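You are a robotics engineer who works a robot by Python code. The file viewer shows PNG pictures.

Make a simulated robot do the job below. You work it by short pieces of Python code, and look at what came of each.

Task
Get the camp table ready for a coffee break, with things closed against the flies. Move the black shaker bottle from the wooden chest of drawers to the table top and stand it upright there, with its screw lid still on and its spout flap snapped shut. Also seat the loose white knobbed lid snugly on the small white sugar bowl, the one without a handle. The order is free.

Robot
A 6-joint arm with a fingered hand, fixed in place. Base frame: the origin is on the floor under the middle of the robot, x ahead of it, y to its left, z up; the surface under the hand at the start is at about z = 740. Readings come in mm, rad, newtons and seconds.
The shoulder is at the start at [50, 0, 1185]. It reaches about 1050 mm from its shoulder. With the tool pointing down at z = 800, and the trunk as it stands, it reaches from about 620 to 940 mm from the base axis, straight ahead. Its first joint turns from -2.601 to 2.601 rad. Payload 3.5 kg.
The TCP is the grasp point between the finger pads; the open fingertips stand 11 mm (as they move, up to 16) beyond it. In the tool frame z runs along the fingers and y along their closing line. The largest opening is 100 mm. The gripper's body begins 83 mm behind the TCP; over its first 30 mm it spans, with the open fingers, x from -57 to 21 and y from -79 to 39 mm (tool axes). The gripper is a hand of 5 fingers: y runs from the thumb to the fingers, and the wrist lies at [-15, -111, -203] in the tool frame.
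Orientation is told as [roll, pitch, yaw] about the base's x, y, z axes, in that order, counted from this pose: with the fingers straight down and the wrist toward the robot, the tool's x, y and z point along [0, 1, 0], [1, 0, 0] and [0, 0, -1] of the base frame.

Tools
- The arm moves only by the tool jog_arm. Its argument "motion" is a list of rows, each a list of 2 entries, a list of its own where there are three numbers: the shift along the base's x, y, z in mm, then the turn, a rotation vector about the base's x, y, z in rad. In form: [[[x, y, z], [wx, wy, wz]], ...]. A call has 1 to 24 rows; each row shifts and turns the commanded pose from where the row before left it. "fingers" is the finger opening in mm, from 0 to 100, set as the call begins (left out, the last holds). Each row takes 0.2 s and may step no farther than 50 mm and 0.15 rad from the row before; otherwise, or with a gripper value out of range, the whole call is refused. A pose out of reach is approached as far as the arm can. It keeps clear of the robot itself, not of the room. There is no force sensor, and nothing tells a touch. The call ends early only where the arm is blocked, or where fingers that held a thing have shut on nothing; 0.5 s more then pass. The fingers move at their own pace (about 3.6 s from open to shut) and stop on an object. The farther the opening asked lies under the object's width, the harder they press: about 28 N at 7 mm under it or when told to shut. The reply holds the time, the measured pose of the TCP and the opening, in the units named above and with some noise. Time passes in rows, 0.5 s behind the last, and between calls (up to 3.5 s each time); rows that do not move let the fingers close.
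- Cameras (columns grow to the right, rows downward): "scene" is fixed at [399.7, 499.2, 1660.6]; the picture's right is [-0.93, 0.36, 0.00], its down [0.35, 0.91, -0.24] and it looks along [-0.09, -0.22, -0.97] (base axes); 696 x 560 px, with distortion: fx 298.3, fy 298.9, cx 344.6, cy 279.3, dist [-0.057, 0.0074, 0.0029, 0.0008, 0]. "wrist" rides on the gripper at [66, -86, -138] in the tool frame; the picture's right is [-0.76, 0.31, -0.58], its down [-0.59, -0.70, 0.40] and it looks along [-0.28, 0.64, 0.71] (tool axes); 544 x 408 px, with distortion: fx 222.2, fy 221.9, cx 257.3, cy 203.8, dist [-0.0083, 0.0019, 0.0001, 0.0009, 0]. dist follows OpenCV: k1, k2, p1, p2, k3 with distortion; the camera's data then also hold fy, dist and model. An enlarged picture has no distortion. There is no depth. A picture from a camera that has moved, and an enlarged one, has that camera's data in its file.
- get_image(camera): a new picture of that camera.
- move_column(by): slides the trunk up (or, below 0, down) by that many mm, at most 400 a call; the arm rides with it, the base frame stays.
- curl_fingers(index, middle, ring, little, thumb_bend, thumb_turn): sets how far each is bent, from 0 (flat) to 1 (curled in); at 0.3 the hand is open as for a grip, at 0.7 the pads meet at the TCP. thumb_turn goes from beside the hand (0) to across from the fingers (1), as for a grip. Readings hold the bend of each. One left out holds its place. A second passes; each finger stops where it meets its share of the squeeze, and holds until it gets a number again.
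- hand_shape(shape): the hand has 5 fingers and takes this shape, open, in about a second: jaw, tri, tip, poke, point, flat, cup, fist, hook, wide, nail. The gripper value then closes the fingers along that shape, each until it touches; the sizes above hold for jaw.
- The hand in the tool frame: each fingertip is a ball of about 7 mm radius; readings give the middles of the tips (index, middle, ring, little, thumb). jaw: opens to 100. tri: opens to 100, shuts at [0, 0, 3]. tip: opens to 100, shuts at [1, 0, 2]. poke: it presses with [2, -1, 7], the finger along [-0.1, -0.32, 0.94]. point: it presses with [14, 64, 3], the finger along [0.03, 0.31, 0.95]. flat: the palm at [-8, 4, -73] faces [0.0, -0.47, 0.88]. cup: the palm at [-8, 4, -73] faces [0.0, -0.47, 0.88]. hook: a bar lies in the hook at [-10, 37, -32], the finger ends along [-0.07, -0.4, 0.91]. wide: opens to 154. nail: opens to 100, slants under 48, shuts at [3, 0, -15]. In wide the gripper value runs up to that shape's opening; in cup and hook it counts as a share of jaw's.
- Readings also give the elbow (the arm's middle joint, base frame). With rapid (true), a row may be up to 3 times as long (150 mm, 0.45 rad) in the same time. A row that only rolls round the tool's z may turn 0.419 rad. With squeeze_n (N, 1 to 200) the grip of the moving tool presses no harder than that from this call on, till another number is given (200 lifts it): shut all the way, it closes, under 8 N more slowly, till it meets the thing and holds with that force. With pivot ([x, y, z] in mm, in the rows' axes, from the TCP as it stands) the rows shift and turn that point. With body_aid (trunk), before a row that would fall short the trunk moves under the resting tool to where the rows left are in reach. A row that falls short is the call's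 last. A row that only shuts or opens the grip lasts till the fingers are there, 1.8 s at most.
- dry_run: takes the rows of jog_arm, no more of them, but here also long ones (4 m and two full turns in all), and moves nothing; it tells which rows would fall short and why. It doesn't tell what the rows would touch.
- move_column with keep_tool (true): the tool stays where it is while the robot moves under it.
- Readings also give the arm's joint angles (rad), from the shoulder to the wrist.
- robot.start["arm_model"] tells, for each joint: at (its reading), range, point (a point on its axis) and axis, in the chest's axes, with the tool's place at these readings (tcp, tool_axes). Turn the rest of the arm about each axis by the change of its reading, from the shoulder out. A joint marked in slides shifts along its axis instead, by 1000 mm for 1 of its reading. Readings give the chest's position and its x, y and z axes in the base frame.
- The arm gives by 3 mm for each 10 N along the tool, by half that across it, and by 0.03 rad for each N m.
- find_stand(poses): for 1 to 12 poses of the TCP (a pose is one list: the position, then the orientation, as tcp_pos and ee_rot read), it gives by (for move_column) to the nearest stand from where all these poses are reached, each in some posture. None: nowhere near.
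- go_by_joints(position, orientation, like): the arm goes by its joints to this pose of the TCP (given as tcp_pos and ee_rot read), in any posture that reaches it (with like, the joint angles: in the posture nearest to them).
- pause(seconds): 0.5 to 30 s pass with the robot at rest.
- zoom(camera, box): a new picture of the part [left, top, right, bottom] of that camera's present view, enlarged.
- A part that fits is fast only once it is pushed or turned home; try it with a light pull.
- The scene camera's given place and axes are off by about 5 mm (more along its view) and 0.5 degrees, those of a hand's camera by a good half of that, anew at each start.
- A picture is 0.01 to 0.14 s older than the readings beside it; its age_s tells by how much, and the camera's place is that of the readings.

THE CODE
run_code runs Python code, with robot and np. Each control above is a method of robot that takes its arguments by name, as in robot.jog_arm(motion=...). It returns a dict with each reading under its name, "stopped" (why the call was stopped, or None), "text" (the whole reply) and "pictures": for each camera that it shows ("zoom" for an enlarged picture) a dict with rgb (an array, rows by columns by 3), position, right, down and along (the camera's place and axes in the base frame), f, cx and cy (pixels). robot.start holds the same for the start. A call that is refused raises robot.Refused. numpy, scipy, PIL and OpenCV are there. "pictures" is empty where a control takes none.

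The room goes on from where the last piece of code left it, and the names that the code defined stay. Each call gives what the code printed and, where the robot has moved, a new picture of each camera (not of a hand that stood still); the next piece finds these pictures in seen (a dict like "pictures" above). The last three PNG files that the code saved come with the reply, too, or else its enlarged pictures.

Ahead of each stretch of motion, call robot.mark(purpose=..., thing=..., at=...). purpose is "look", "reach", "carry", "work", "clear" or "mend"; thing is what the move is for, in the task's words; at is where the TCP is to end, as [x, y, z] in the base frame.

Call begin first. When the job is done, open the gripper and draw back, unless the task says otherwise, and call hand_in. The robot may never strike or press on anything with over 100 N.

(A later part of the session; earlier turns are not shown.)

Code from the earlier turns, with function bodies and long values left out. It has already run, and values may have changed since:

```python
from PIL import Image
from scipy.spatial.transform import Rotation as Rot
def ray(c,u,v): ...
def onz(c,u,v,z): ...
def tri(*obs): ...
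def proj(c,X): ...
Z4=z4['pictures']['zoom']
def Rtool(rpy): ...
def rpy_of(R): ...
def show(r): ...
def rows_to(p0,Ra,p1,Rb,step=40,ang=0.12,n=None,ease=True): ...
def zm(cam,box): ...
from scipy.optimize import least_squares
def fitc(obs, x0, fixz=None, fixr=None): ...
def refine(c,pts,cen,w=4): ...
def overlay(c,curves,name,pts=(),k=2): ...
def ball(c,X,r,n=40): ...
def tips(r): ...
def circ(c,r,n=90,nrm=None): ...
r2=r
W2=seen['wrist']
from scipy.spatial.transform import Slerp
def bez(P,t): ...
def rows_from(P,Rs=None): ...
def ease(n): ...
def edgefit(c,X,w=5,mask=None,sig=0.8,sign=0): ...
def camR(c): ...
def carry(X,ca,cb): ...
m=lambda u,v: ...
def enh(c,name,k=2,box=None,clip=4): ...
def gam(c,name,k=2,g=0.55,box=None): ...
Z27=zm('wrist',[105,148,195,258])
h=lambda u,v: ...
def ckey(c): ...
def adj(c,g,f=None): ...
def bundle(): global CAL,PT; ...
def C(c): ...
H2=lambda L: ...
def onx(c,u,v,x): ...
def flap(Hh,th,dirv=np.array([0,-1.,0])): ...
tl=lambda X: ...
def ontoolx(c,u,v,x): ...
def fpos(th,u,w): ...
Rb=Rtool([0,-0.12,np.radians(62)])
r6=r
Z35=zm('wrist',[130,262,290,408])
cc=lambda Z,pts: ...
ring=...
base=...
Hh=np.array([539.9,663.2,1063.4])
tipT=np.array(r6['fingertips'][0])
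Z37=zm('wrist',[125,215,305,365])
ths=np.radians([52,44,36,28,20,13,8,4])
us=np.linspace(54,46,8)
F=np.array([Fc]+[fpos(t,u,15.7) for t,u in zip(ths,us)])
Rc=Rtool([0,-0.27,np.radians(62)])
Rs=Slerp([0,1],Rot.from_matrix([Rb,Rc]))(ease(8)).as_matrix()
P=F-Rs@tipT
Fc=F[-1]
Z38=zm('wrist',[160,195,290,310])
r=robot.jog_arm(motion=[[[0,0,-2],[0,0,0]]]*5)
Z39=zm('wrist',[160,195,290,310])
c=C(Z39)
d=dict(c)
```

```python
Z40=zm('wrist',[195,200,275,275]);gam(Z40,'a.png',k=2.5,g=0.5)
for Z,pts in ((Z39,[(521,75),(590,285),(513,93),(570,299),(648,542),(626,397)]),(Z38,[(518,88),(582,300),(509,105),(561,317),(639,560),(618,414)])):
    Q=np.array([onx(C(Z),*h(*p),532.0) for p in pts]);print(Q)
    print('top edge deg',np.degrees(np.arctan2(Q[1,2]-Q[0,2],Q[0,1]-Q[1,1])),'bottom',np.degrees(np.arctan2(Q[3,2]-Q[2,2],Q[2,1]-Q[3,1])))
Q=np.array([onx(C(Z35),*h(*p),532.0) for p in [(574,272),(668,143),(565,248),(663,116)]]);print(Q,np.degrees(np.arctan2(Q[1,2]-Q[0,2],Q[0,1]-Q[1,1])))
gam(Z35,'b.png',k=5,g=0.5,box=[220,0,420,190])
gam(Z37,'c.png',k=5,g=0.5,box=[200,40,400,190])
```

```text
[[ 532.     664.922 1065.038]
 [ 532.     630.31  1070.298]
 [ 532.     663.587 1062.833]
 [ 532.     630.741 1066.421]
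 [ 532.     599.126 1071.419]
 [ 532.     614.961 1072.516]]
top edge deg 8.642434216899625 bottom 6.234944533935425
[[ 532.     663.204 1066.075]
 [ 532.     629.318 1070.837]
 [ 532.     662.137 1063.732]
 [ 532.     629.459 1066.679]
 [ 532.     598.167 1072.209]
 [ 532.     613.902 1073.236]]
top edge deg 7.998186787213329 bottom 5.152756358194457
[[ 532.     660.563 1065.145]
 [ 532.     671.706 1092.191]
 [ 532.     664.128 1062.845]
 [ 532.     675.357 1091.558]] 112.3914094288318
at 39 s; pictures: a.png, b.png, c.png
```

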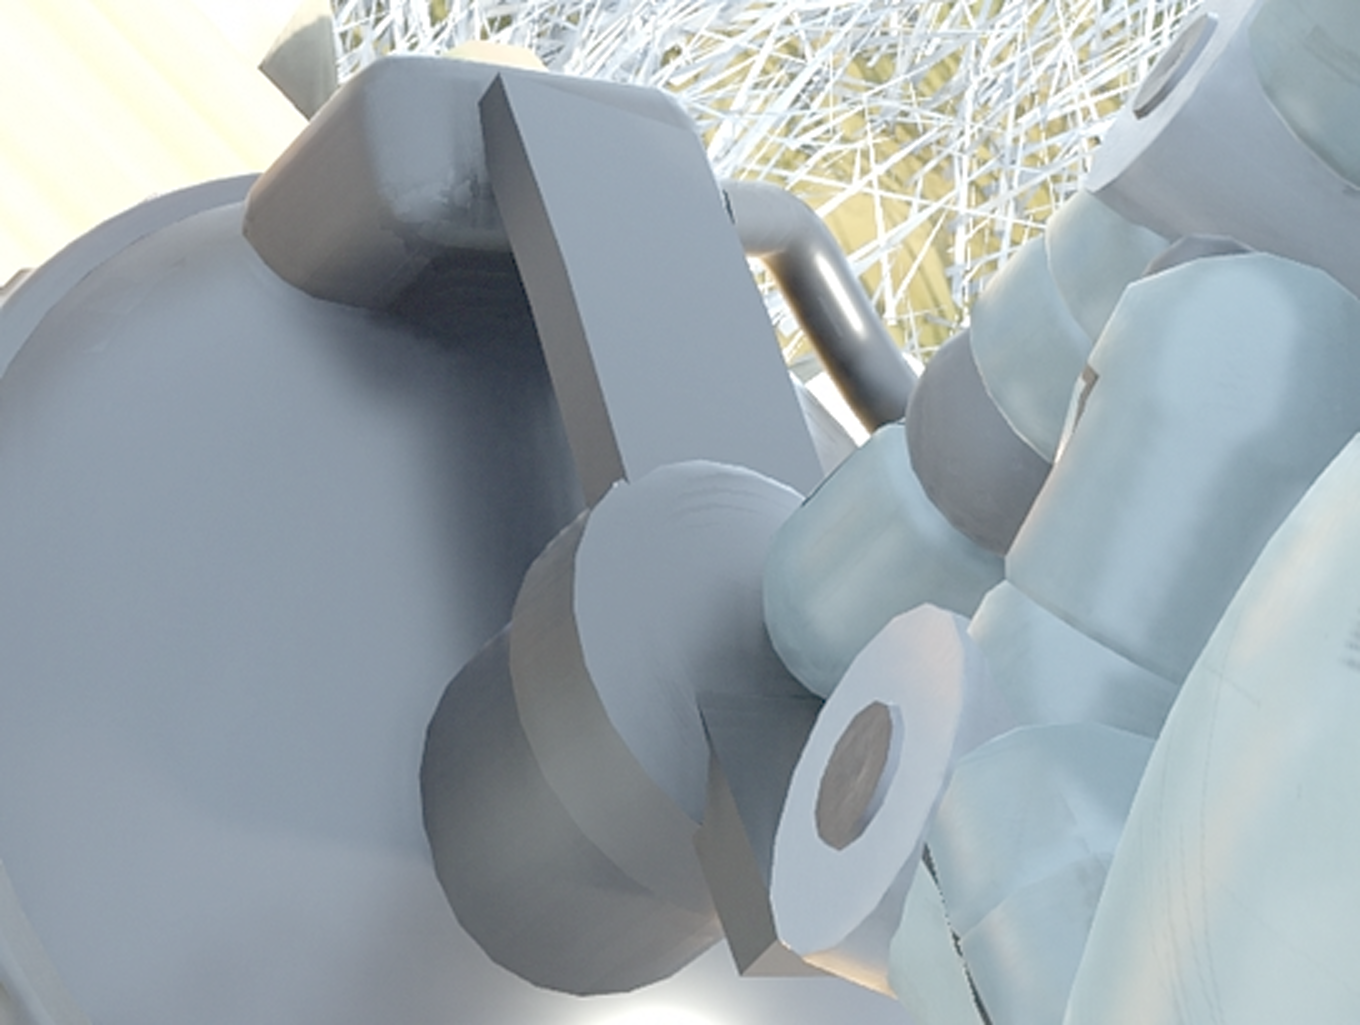

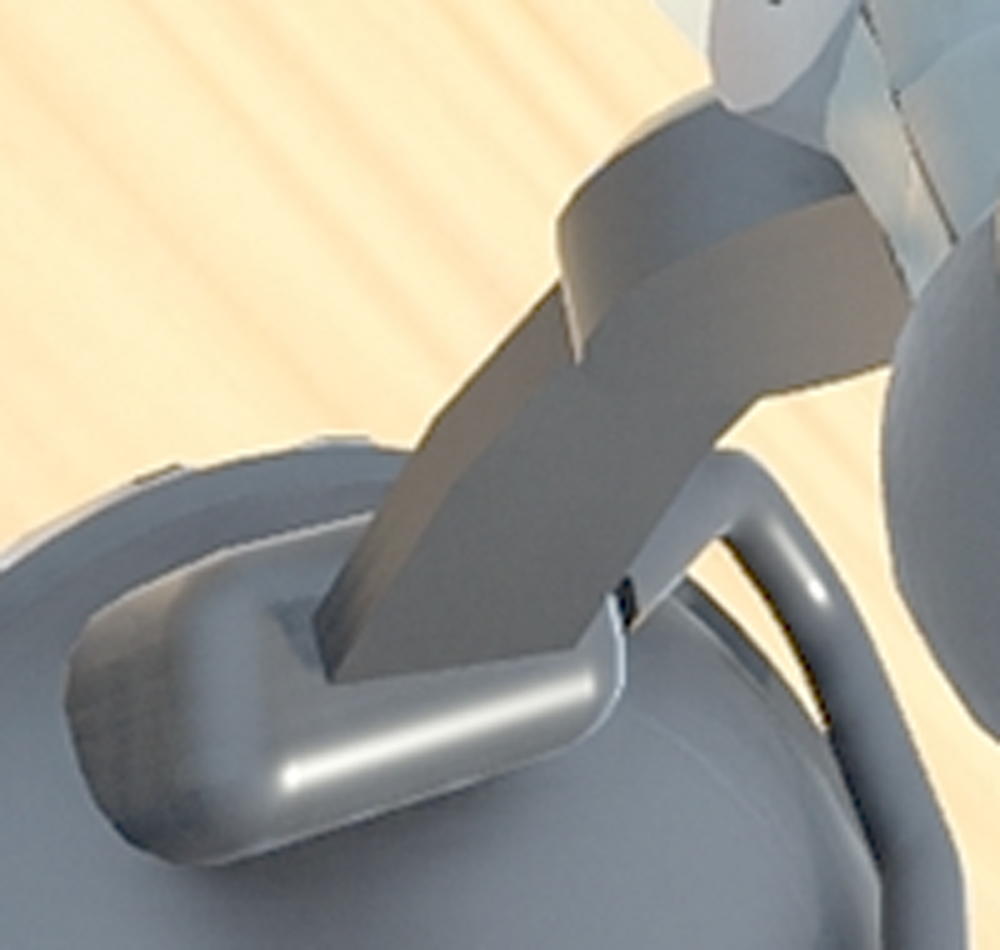

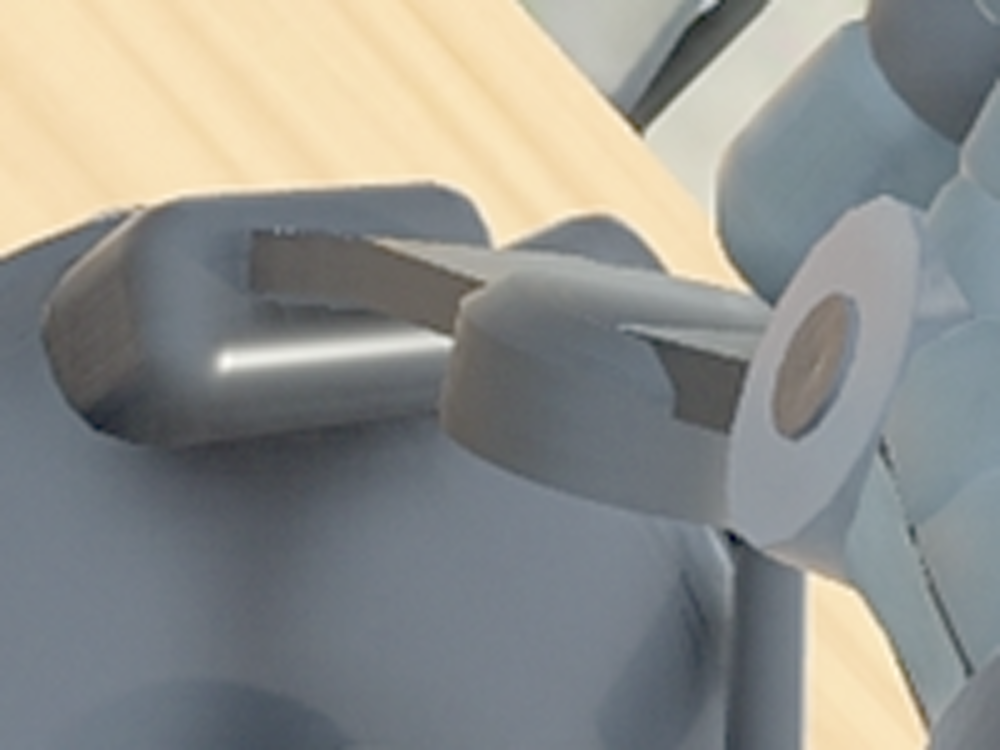

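```python
hk=lambda u,v,k,o=(0,0):((u+.5)/k-.5+o[0],(v+.5)/k-.5+o[1])
def fit3(obs,x0,fix={}):
    idx=[i for i in range(6) if i not in fix]
    def full(y):
        x=np.array(x0,float);x[idx]=y
        for k,v in fix.items():x[k]=v
        return x
    def res(y):
        x=full(y);th,ya=np.radians(x[4:6]);n=[-np.sin(th)*np.sin(ya),np.sin(th)*np.cos(ya),np.cos(th)];X=circ(x[:3],x[3],720,n);out=[]
        for c,pts in obs:
            U=proj(c,X);Tn=np.roll(U,-1,0)-np.roll(U,1,0);Tn/=np.linalg.norm(Tn,axis=1)[:,None]
            for p in pts:
                k=np.argmin(np.linalg.norm(U-p,axis=1));e=np.array(p)-U[k];out.append(e[0]*Tn[k,1]-e[1]*Tn[k,0])
        return out
    s=least_squares(res,np.array(x0,float)[idx],diff_step=1e-5);return full(s.x),np.sqrt(np.mean(s.fun**2))
o4=H2([(622,915),(635,880),(670,845),(790,808),(798,830),(780,865),(740,902),(690,932),(645,942)])
o27=H2([(582,160),(600,122),(650,106),(705,125),(731,170),(712,210),(665,227),(610,210)])
o35=[hk(u,v,5,(220,0)) for u,v in [(580,362),(615,300),(680,262),(760,222),(850,194),(890,365),(765,398)]]
print('open cap face',fit3([(C(Z4),o4),(C(Z27),o27),(C(Z35),o35)],[539,671,1107,13,102,1]))
print('scene only',fit3([(C(Z4),o4)],[539,671,1107.4,13,102,1],{2:1107.4}))
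bot=[hk(u,v,2.5) for u,v in [(560,530),(526,575),(512,625),(511,680),(525,735),(553,795),(595,848),(645,887),(700,915)]]
top=[hk(u,v,2.5) for u,v in [(590,510),(577,560),(575,610),(586,665),(612,725),(655,785),(697,824),(665,464),(705,460),(755,470),(800,494)]]
c40=C(Z40)
for pts in (bot,top):
    print(fit3([(c40,pts)],[539.7,618,1064,13,2,1],{3:13.0,5:1}))
# lid offset in this frame
rg=H2([(212,330),(225,260),(290,175),(380,130),(230,460),(300,600),(420,710),(560,758),(680,735),(745,685)])
print('ring now',fitc([(C(Z39),rg)],ring[0],fixr=ring[0][3]),fitc([(C(Z39),rg)],ring[0],fixz=ring[0][2]),ring[0])
sb=[hk(u,v,2.5) for u,v in [(421,780),(428,845),(455,915),(500,965),(580,995),(660,982),(705,958)]]
print('spout base',fitc([(c40,sb)],[539.7,617.8,1050,11.2],fixr=11.3))
```

```text
open cap face (array([ 538.916,  671.058, 1106.973,   13.345,   98.505,    0.13 ]), np.float64(1.0056815018628484))
scene only (array([ 538.922,  670.732, 1107.4  ,   13.447,   98.107,    2.02 ]), np.float64(0.42769146978554723))
(array([ 536.98 ,  618.   , 1066.478,   13.   ,   -3.132,    1.   ]), np.float64(0.3105993704993954))
(array([ 531.498,  612.941, 1079.531,   13.   ,    1.63 ,    1.   ]), np.float64(0.5601208864280147))
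ring now (array([ 549.028,  635.255, 1035.109,   45.182]), 0.22483972563621518) (array([ 548.324,  634.695, 1036.006,   44.915]), 0.22352323944080618) [ 549.324  633.715 1036.006   45.182]
spout base (array([ 541.731,  619.921, 1047.184,   11.3  ]), 0.3564601481048974)
at 39 s; pictures: none, as the robot has not moved
```

```python
robot.mark(purpose='work',thing='spout flap of the black shaker bottle',at=[542,615,1079])
r=robot.jog_arm(motion=[[[0,0,-1.6],[0,0,0]]]*4);show(r);r10=r;print(tips(r)[0])
Z41=zm('wrist',[195,200,275,275]);gam(Z41,'a.png',k=2.5,g=0.5)
Z42=zm('wrist',[160,195,290,310]);gam(Z42,'b.png')
```

```text
{'stopped': None, 'time': 40.2, 'tcp_pos': [541.2, 616.2, 1080.3], 'ee_rot': [0.007, -0.288, 1.081], 'opening': 0.3, 'shape': 'poke', 'bend': [0.73, 0.91, 0.94, 0.96, 1.0, 1.0], 'fingertips': [[3.1, 1.3, 0.1], [-8.8, -10.9, -31.5], [-23.8, -17.3, -41.2], [-34.9, -15.9, -48.5], [6.5, -2.7, -39.4]], 'joint angles': [-0.824, 1.874, 0.0, 0.182, 0.255, -0.972, -0.295], 'chest position': [-0.6, -0.2, 1046.4]}
[ 539.061  618.778 1080.594]
at 40 s; pictures: scene, wrist, a.png, b.png
```

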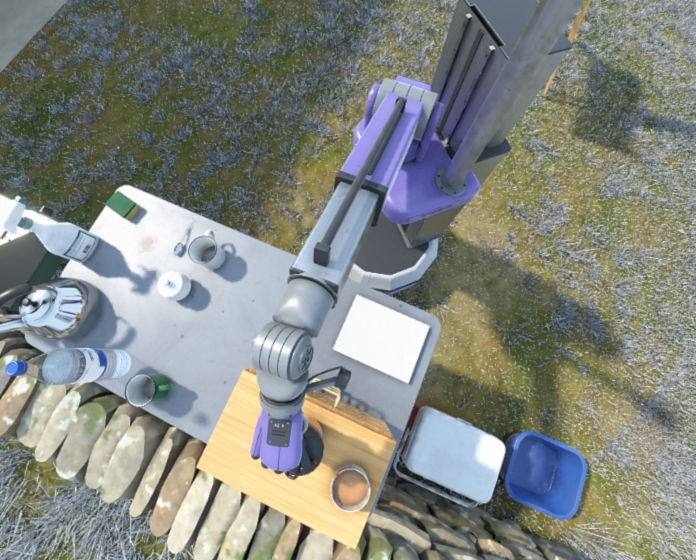

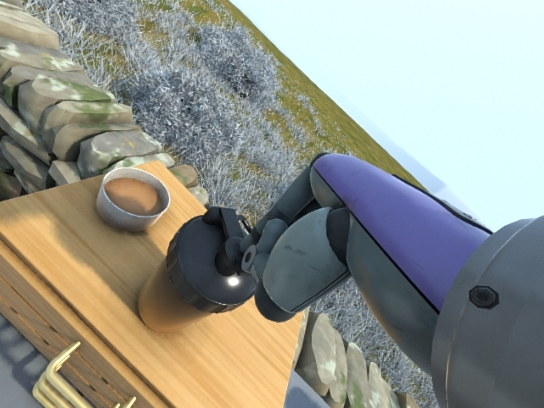

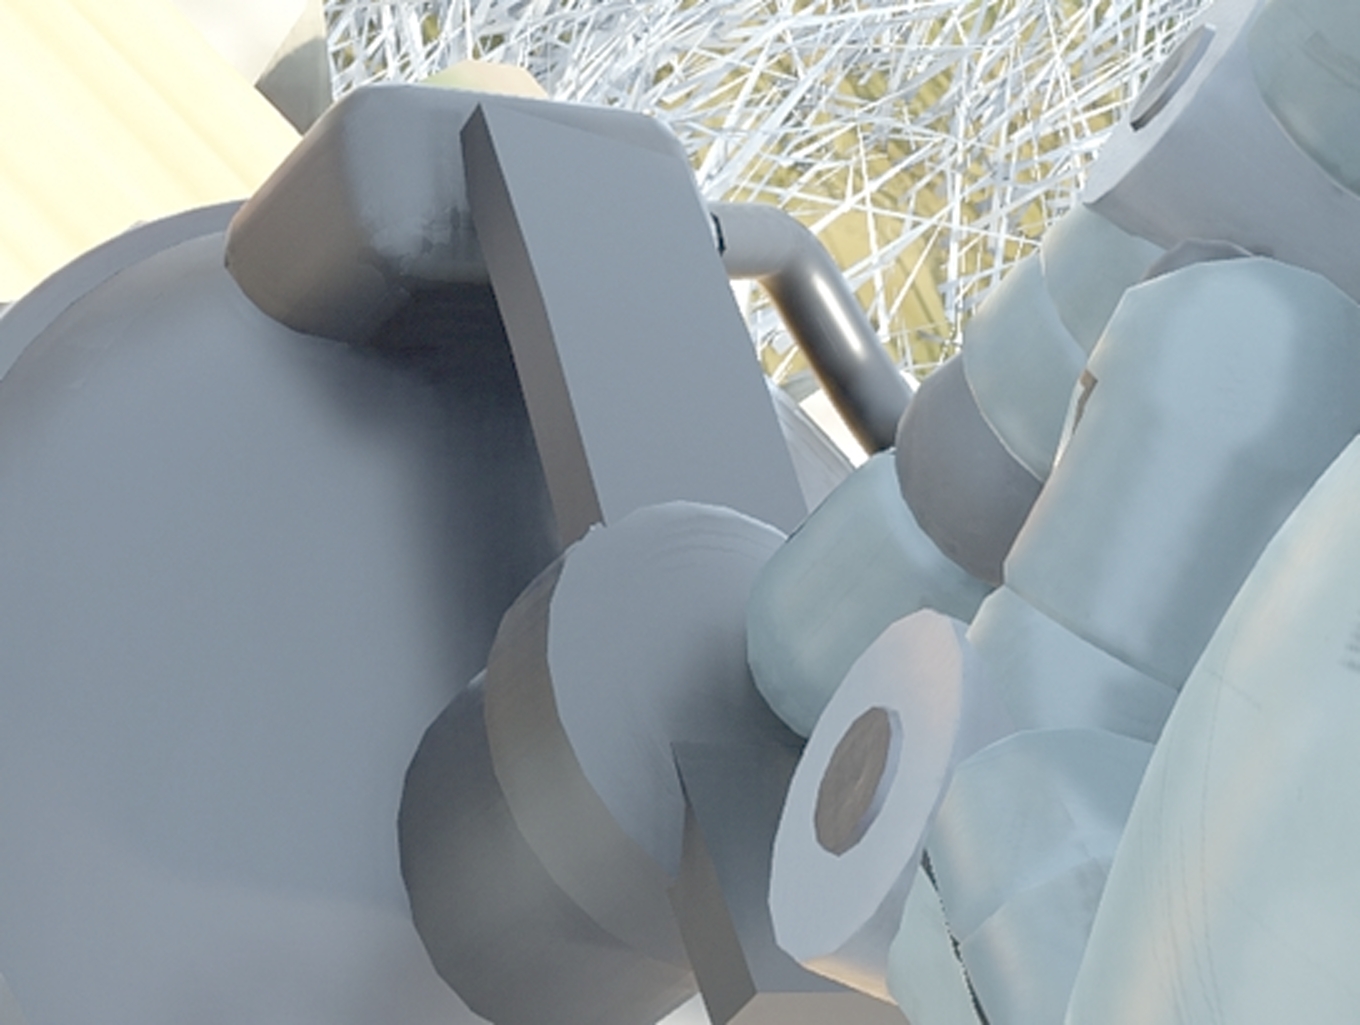

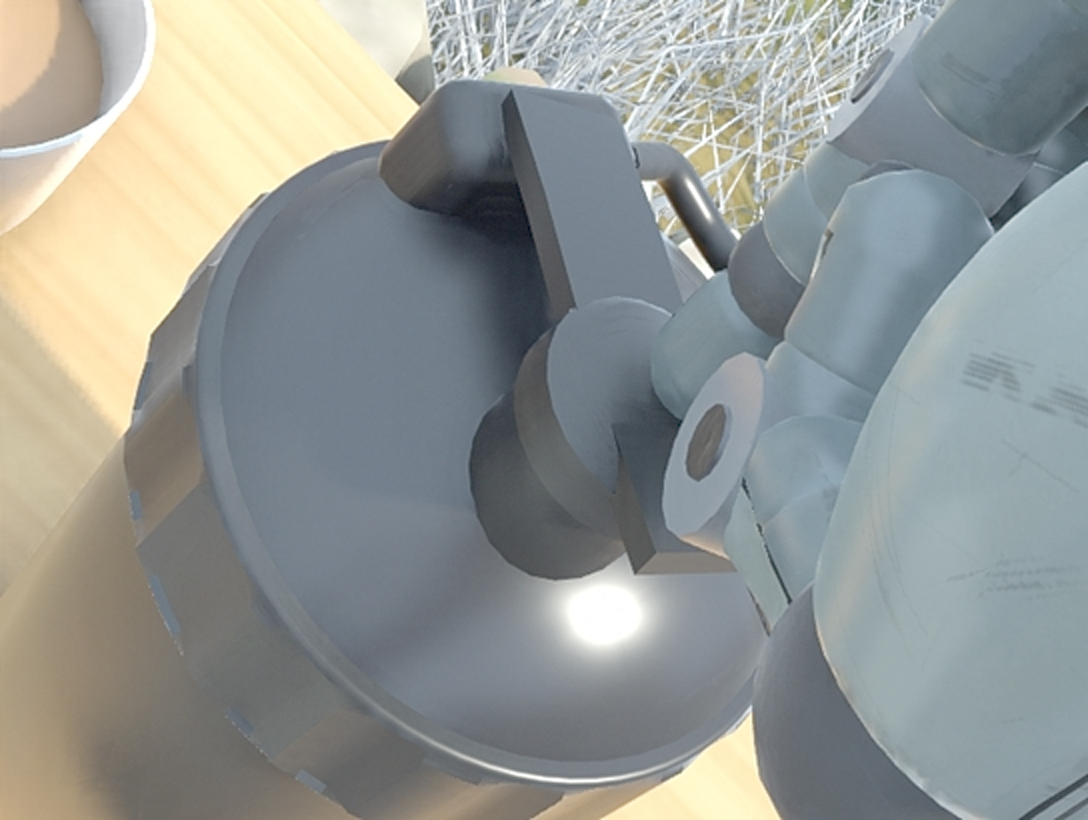

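```python
def Rside(psi,phi):
    psi,phi=np.radians([psi,phi]);z=np.array([np.cos(psi)*np.cos(phi),np.sin(psi)*np.cos(phi),-np.sin(phi)]);x=np.array([np.cos(psi)*np.sin(phi),np.sin(psi)*np.sin(phi),np.cos(phi)])
    return np.c_[x,np.cross(z,x),z]
AX=np.array([549.3,633.7]);Rg=Rside(62,18);hd=np.array([np.cos(np.radians(62)),np.sin(np.radians(62)),0])
pre=np.r_[AX,1003]-92*hd
p=np.array([542,615.7,1082.]);n=18;s=ease(n)
P=bez([p,p+[0,0,60],p+[0,0,55]-70*hd,pre+[0,0,65]-35*hd,pre],s)
Rs=Slerp([0,1],Rot.from_matrix([Rc,Rg]))(np.clip((s-0.05)/0.95,0,1)).as_matrix()
G=np.array([[x,y,z] for x in np.linspace(-58,23,8) for y in np.linspace(-55,40,8) for z in np.linspace(-127,-9,8)]+[[3,2,7]])
def clr(X):
    dr=np.linalg.norm(X[:,:2]-AX,axis=1)-48;dz=X[:,2]-1076
    return np.where((dr>0)&(dz>0),np.hypot(dr,dz),np.maximum(dr,dz)).min()
print([round(clr(Pi+G@Ri.T)) for Pi,Ri in zip(P,Rs)])
rows=[[[0,0,4.1],[0,0,0]]]*4+rows_from(P,Rs);print(max(np.linalg.norm(x[0]) for x in rows),max(np.linalg.norm(x[1]) for x in rows))
d=robot.dry_run(motion=rows);print(d['text'])
```

```text
[0, 2, 8, 16, 24, 32, 38, 40, 39, 38, 38, 42, 46, 48, 47, 44, 41, 38, 36]
16.912383838276924 0.15698032000528964
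every row is in reach
fingertips at the last pose, as now bent (base frame): [[507.0, 552.0, 1006.0], [481.0, 528.0, 1004.0], [469.0, 519.0, 993.0], [465.0, 509.0, 985.0], [487.0, 523.0, 1022.0]]
at 40 s; pictures: scene, wrist
```

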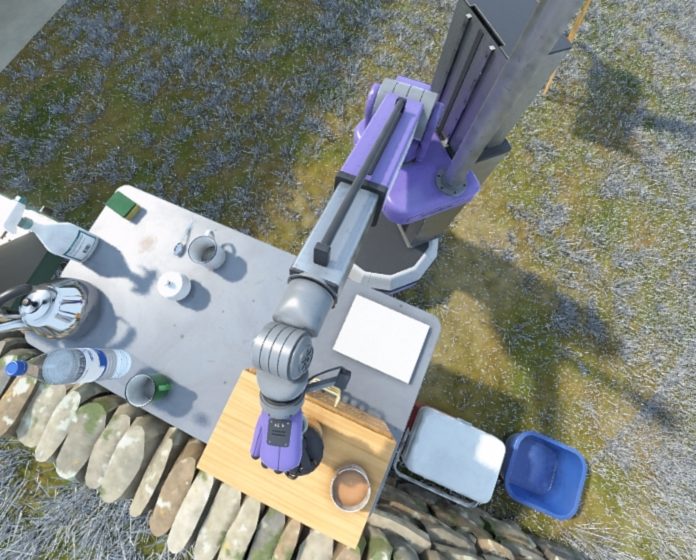

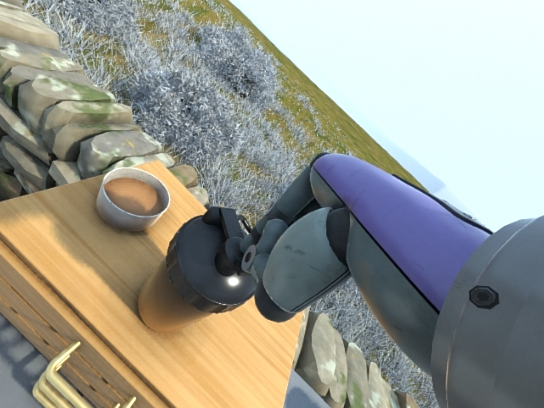

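```python
robot.mark(purpose='clear',thing='spout flap of the black shaker bottle',at=[542,615.7,1100])
r=robot.jog_arm(motion=[[[0,0,4.1],[0,0,0]]]*4+[[[0,0,6],[0,0,0]]]*3);show(r);r11=r
Z43=zm('wrist',[140,200,270,315])
c=C(Z43);d=dict(c);d['rgb']=gam(c,None,1,0.6);overlay(d,[circ(PT['spout']+[0,0,0],13.4),circ(PT['spout']+[0,0,6.5],13.4),circ(PT['spout']+[0,0,-13],11.3),circ(ring[0][:3],ring[0][3])],'a.png')
gam(c,'b.png')
```

```text
{'stopped': None, 'time': 42.1, 'tcp_pos': [542.7, 615.5, 1100.5], 'ee_rot': [0.002, -0.271, 1.083], 'opening': 0.3, 'shape': 'poke', 'bend': [0.73, 0.91, 0.94, 0.96, 1.0, 1.0], 'fingertips': [[3.1, 1.3, 0.1], [-8.8, -10.9, -31.5], [-23.8, -17.3, -41.2], [-34.9, -15.9, -48.5], [6.5, -2.6, -38.8]], 'joint angles': [-0.822, 1.909, 0.0, 0.188, 0.244, -1.021, -0.288], 'chest position': [-0.3, 2.1, 1045.8]}
at 42 s; pictures: scene, wrist, a.png, b.png
```

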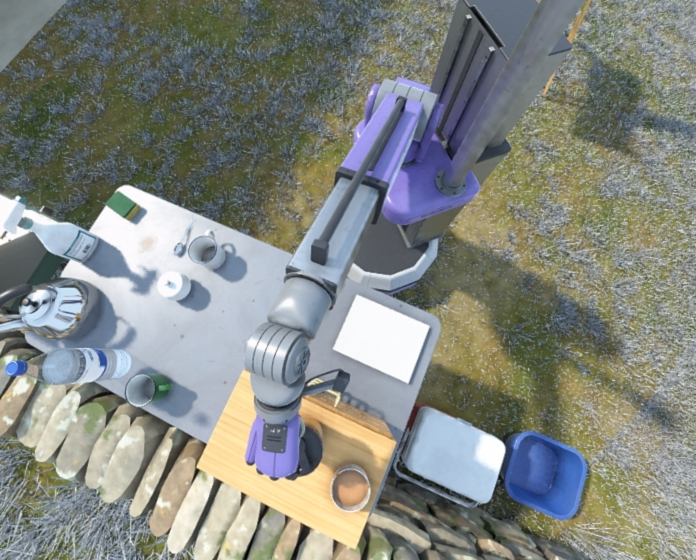

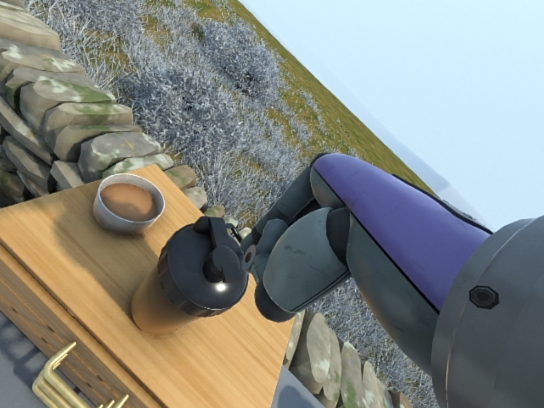

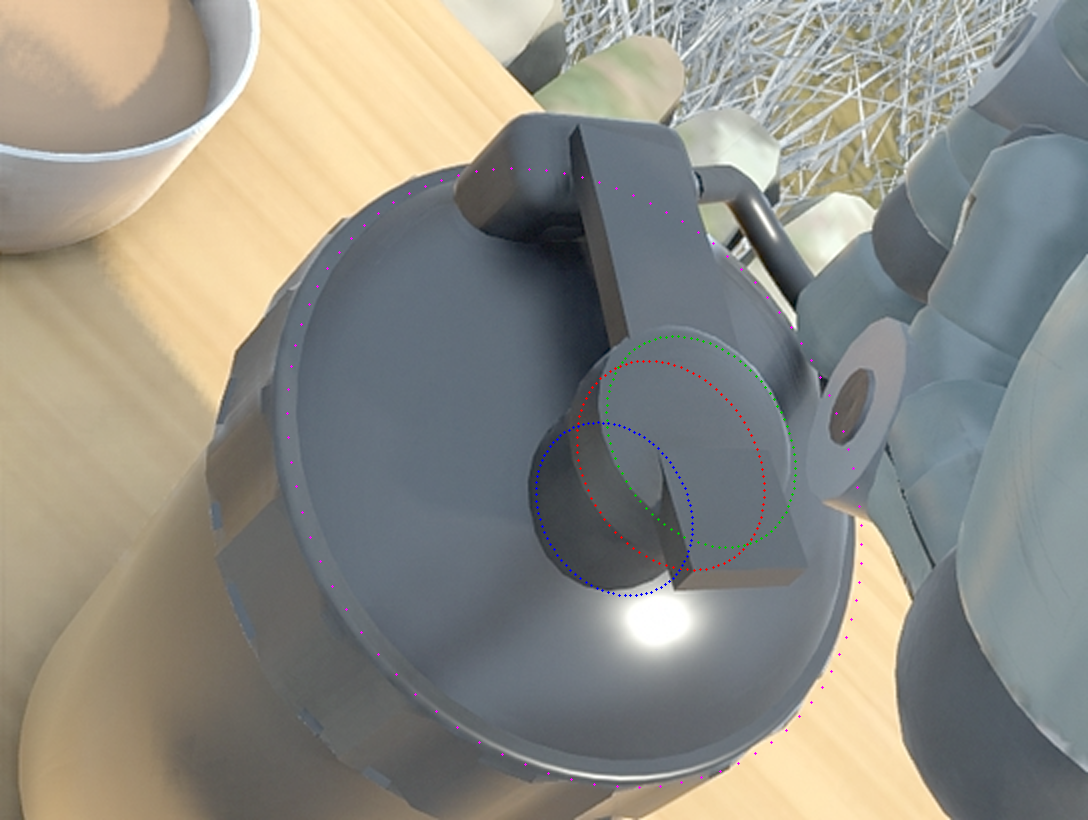

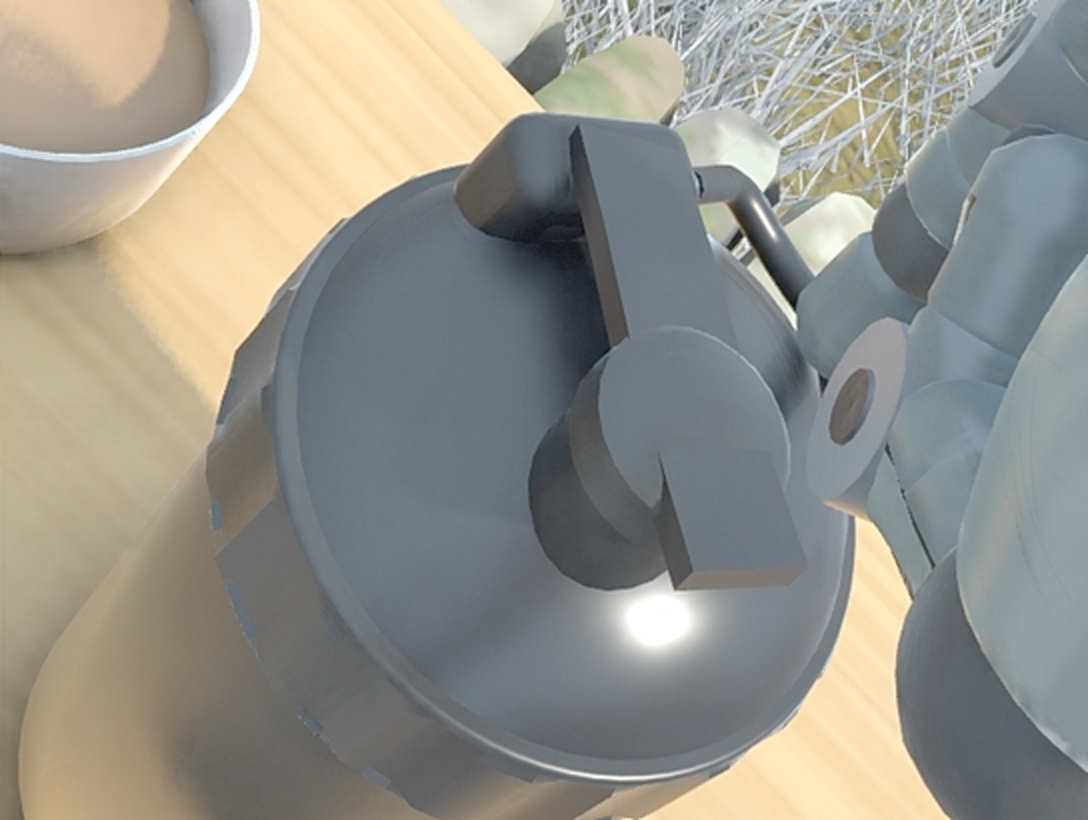

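```python
p=np.array([542.3,615.6,1100.2]);n=19;s=ease(n)
P=bez([p,p+[0,0,25]-25*hd,p+[0,0,20]-80*hd,pre+[0,0,55]-30*hd,pre],s)
Rs=Slerp([0,1],Rot.from_matrix([Rc,Rg]))(s).as_matrix()
print([round(clr(Pi+G@Ri.T)) for Pi,Ri in zip(P,Rs)])
rows=rows_from(P,Rs);print(max(np.linalg.norm(x[1]) for x in rows))
d=robot.dry_run(motion=rows);print(d['text'])
assert 'every row is in reach' in d['text'] and min(clr(Pi+G@Ri.T) for Pi,Ri in zip(P,Rs))>10
robot.mark(purpose='reach',thing='black shaker bottle',at=pre.tolist())
r=robot.jog_arm(motion=rows);show(r)
r=robot.hand_shape(shape='jaw');show(r);r12=r
W12=robot.get_image(camera='wrist')['pictures']['wrist'];print(proj(C(W12),[PT['spout'],np.r_[AX,910],np.r_[AX,1036]]))
```

```text
[18, 19, 21, 24, 28, 31, 32, 32, 33, 35, 38, 42, 46, 48, 48, 46, 43, 40, 37, 36]
0.1417351054842289
every row is in reach
fingertips at the last pose, as now bent (base frame): [[507.0, 552.0, 1005.0], [480.0, 528.0, 1004.0], [469.0, 519.0, 992.0], [465.0, 509.0, 984.0], [486.0, 522.0, 1020.0]]
{'stopped': None, 'time': 47.0, 'tcp_pos': [505.0, 551.9, 1001.6], 'ee_rot': [1.26, -0.001, -0.491], 'opening': 0.3, 'shape': 'poke', 'bend': [0.72, 0.91, 0.94, 0.96, 1.0, 1.0], 'fingertips': [[3.1, 1.3, 0.1], [-8.8, -10.9, -31.5], [-23.8, -17.3, -41.2], [-34.9, -15.9, -48.5], [6.5, -2.6, -38.8]], 'joint angles': [-1.018, 1.581, 0.0, 0.024, -1.145, -0.656, 2.599], 'chest position': [-0.6, 2.0, 1045.9]}
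{'stopped': None, 'time': 47.9, 'tcp_pos': [505.1, 551.8, 1001.5], 'ee_rot': [1.26, -0.001, -0.491], 'opening': 95.9, 'shape': 'jaw', 'bend': [0.31, 0.36, 0.34, 0.43, 0.3, 0.99], 'fingertips': [[5.7, 53.4, 0.3], [-11.3, 49.1, 4.0], [-28.7, 51.8, 1.6], [-44.2, 43.1, -15.9], [1.1, -54.7, 3.3]], 'joint angles': [-1.018, 1.581, 0.0, 0.024, -1.145, -0.656, 2.599], 'chest position': [-0.7, 2.0, 1045.9]}
[[143.576 213.192]
 [236.391 298.795]
 [157.706 235.119]]
at 48 s; pictures: scene, wrist
```

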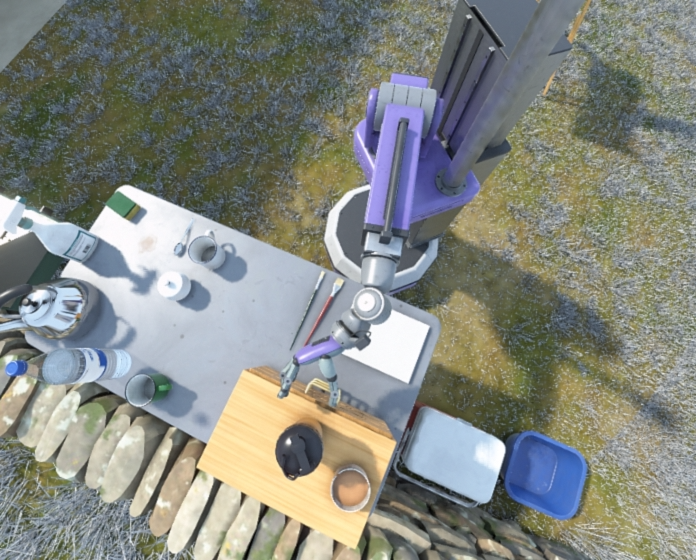

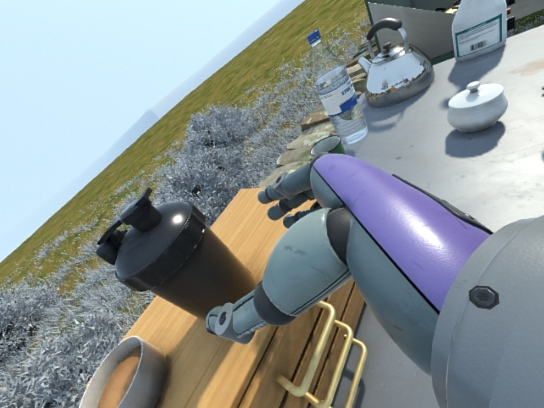

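```python
Z44=zm('wrist',[90,180,190,270]);gam(Z44,'a.png',k=2.5,g=0.5)
Z45=zm('wrist',[440,75,515,140]);enh(Z45,'b.png',2,clip=2)
Z46=zm('wrist',[85,175,275,345])
c=C(Z46);d=dict(c);d['rgb']=gam(c,None,1,0.6);overlay(d,[circ(PT['spout'],13.4),circ(ring[0][:3],ring[0][3]),circ(np.r_[AX,1015],46),circ(np.r_[AX,911],36),circ(np.r_[AX,980],41)],'c.png')
```

```text
at 48 s; pictures: a.png, b.png, c.png
```

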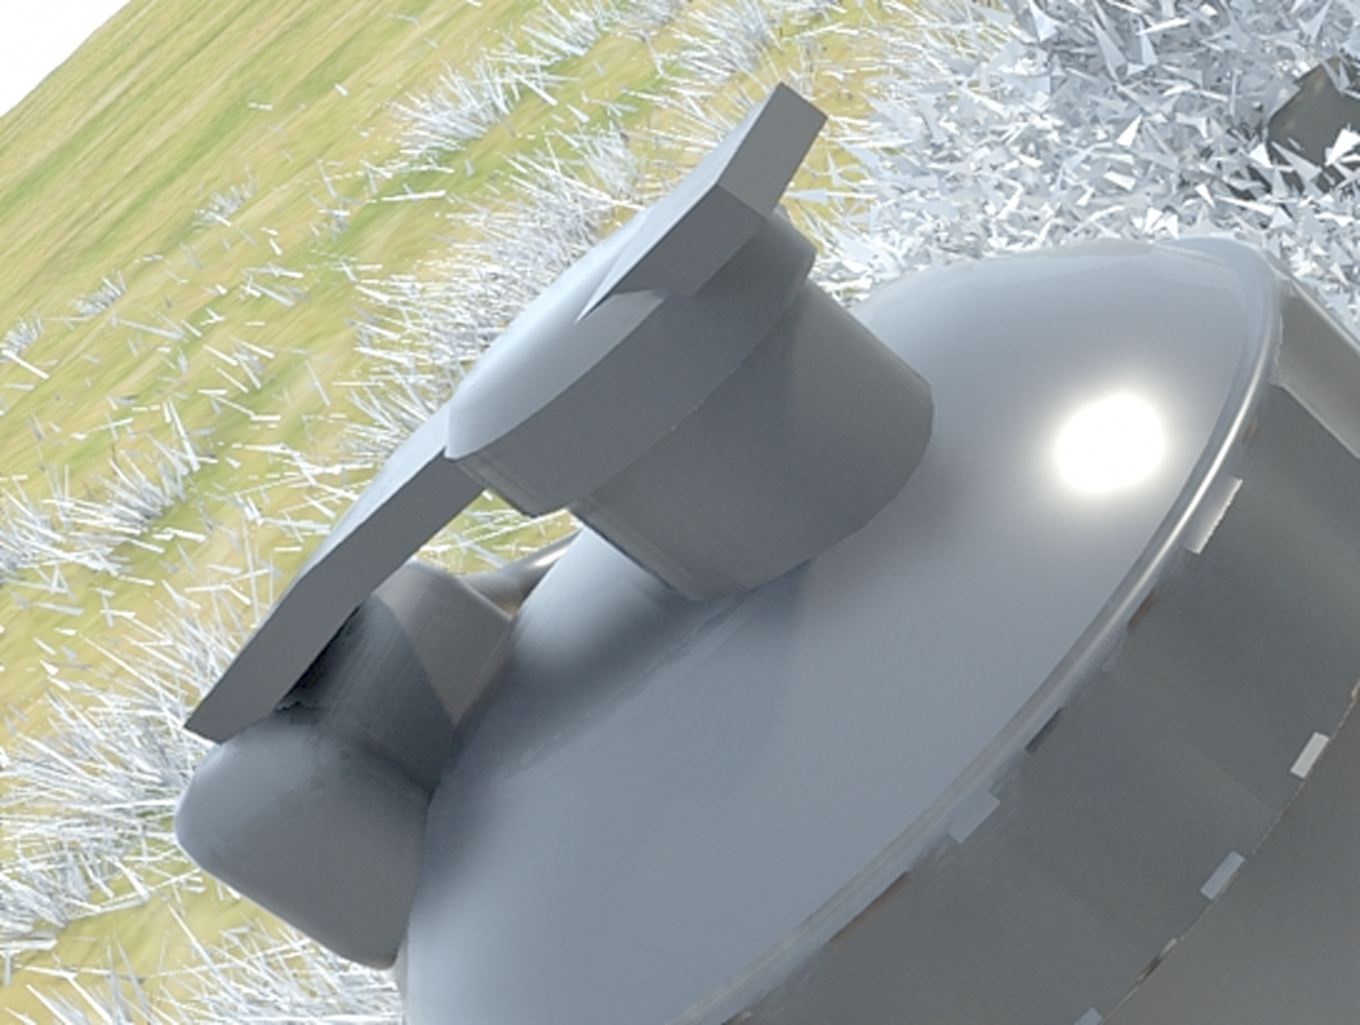

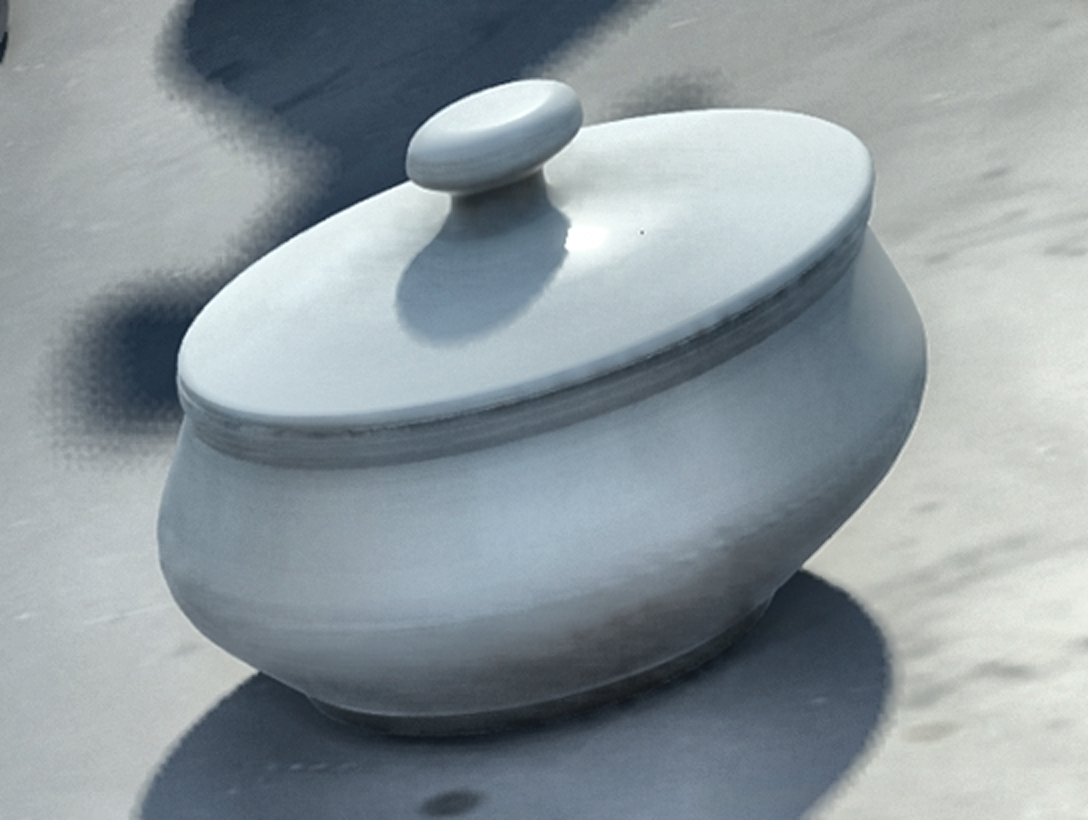

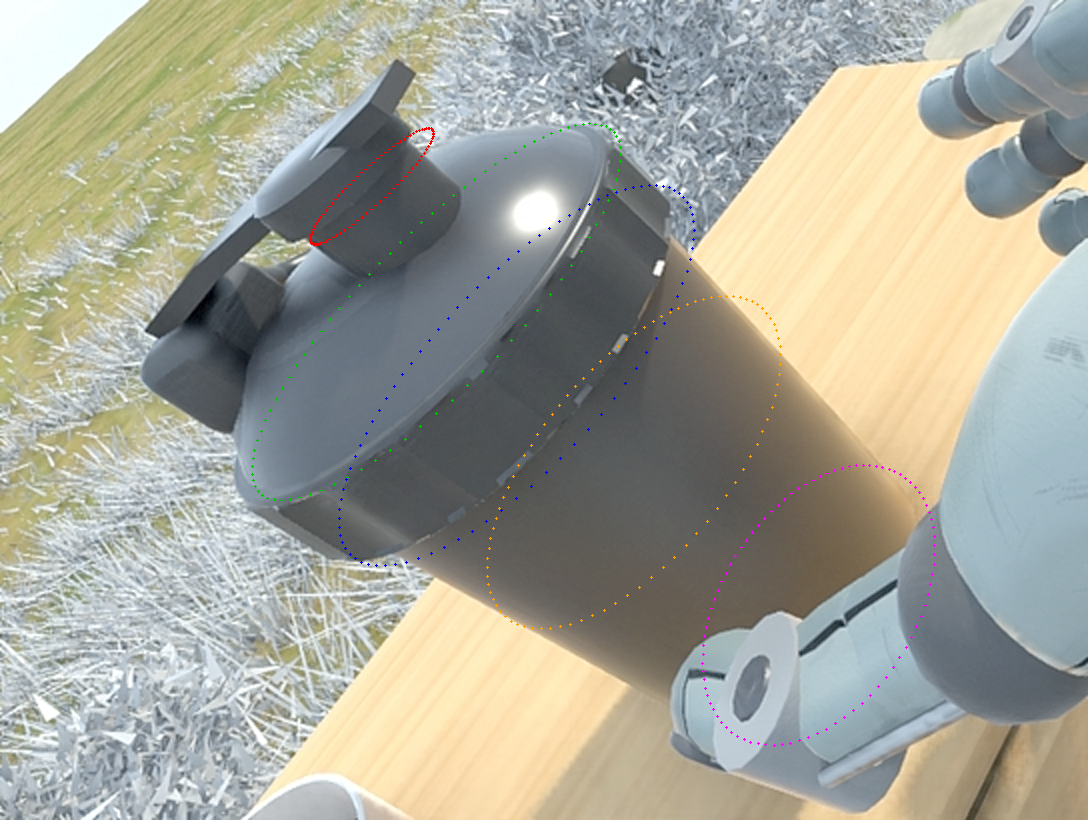

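```python
Z47=zm('scene',[255,412,355,505])
c=C(Z47);e=edgefit(c,circ(ring[0][:3],ring[0][3]),8,lambda u,v:u<215 and 200<v<320)
Image.fromarray(np.hstack([gam(Z4,None,1),gam(Z47,None,1)])).save('a.png')
rg=H2([(237,470),(250,497),(290,498),(380,450),(480,358),(560,255),(600,185),(608,145),(580,126)])
print(fitc([(C(Z46),rg)],ring[0],fixr=45.2), fit3([(C(Z46),rg)],[549,634,1037,45.2,0,0],{3:45.2,4:0,5:0}))
Z48=zm('scene',[255,345,365,490]);c=C(Z48);r12['fingertips']=robot.start['fingertips']
overlay(c,[ball(c,t,7) for t in tips(r12)]+[circ(ring[0][:3],ring[0][3])],'b.png')
print(np.array(r12['tcp_pos']),carry(r2['tcp_pos'],C(W2),C(W12)))
```

```text
(array([ 549.437,  636.303, 1037.209,   45.2  ]), 0.5350595007042563) (array([ 549.534,  636.142, 1037.154,   45.2  ,    0.   ,    0.   ]), np.float64(0.7881271966411725))
[ 505.1  551.8 1001.5] [ 505.431  554.289 1002.7  ]
at 48 s; pictures: a.png, b.png
```

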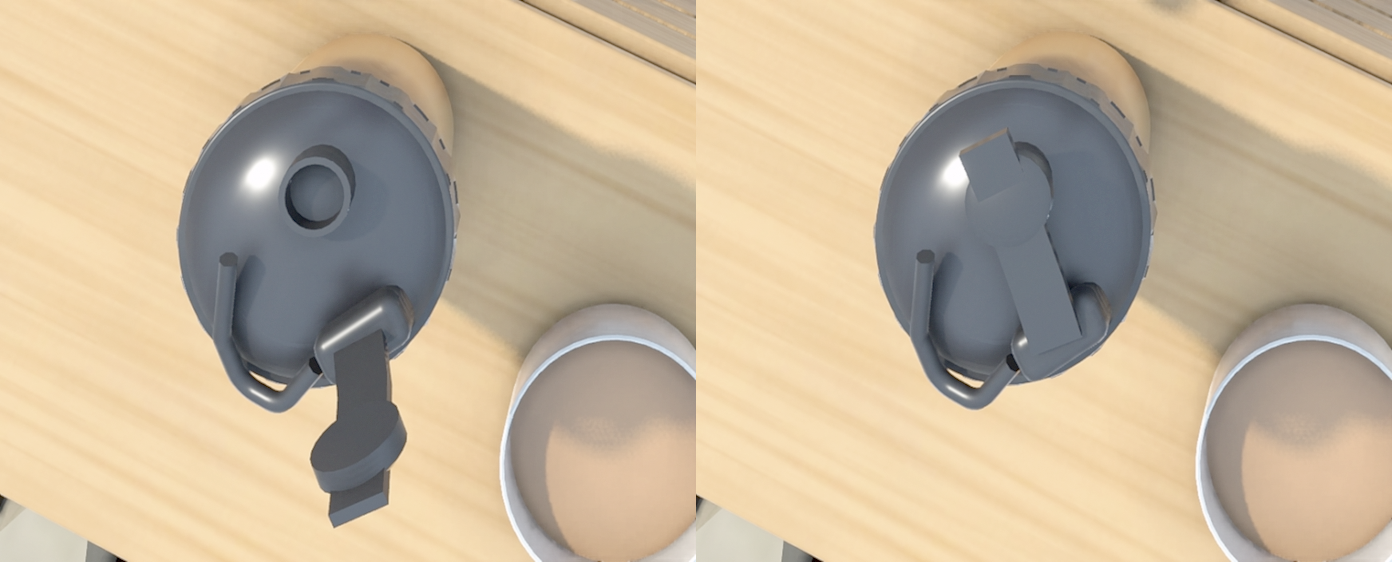

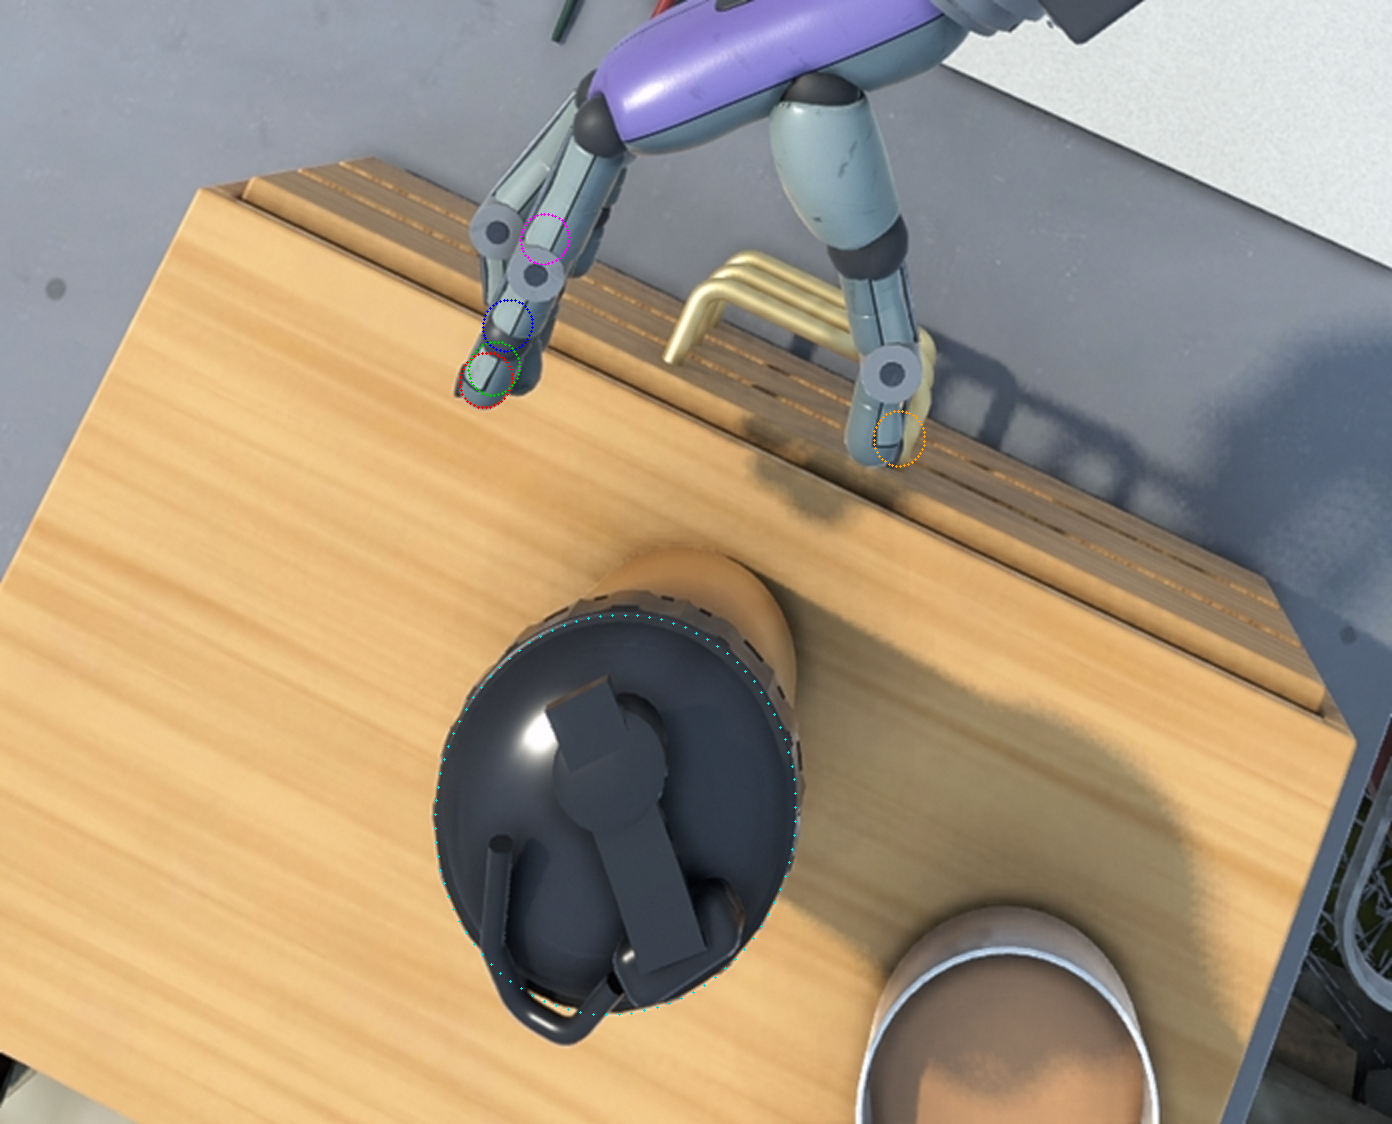

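```python
p=np.array([505.1,551.8,1001.5]);gp=np.r_[AX,980]+7*hd
P=bez([p,p+35*hd+[0,0,-16],gp-30*hd+[0,0,2],gp],ease(9))
robot.mark(purpose='reach',thing='black shaker bottle',at=gp.tolist())
r=robot.jog_arm(motion=rows_from(P),fingers=100);show(r);r13=r
Z49=zm('scene',[250,390,360,490]);c=C(Z49);overlay(c,[ball(c,t,7) for t in tips(r)]+[circ(ring[0][:3],ring[0][3]),circ(np.r_[AX,980],41)],'a.png')
Z50=zm('wrist',[100,120,340,340]);gam(Z50,'b.png',g=0.7)
```

```text
{'stopped': None, 'time': 50.1, 'tcp_pos': [552.8, 638.8, 980.9], 'ee_rot': [1.26, -0.001, -0.491], 'opening': 99.2, 'shape': 'jaw', 'bend': [0.3, 0.3, 0.29, 0.3, 0.28, 0.98], 'fingertips': [[7.0, 56.6, -0.1], [-11.2, 56.6, 3.8], [-27.4, 57.5, 1.0], [-42.4, 53.2, -21.4], [-0.2, -57.6, 2.5]], 'joint angles': [-1.026, 1.545, 0.0, 0.124, -1.194, -0.649, 2.66], 'chest position': [-0.5, 2.3, 1045.9]}
at 50 s; pictures: scene, wrist, a.png, b.png
```

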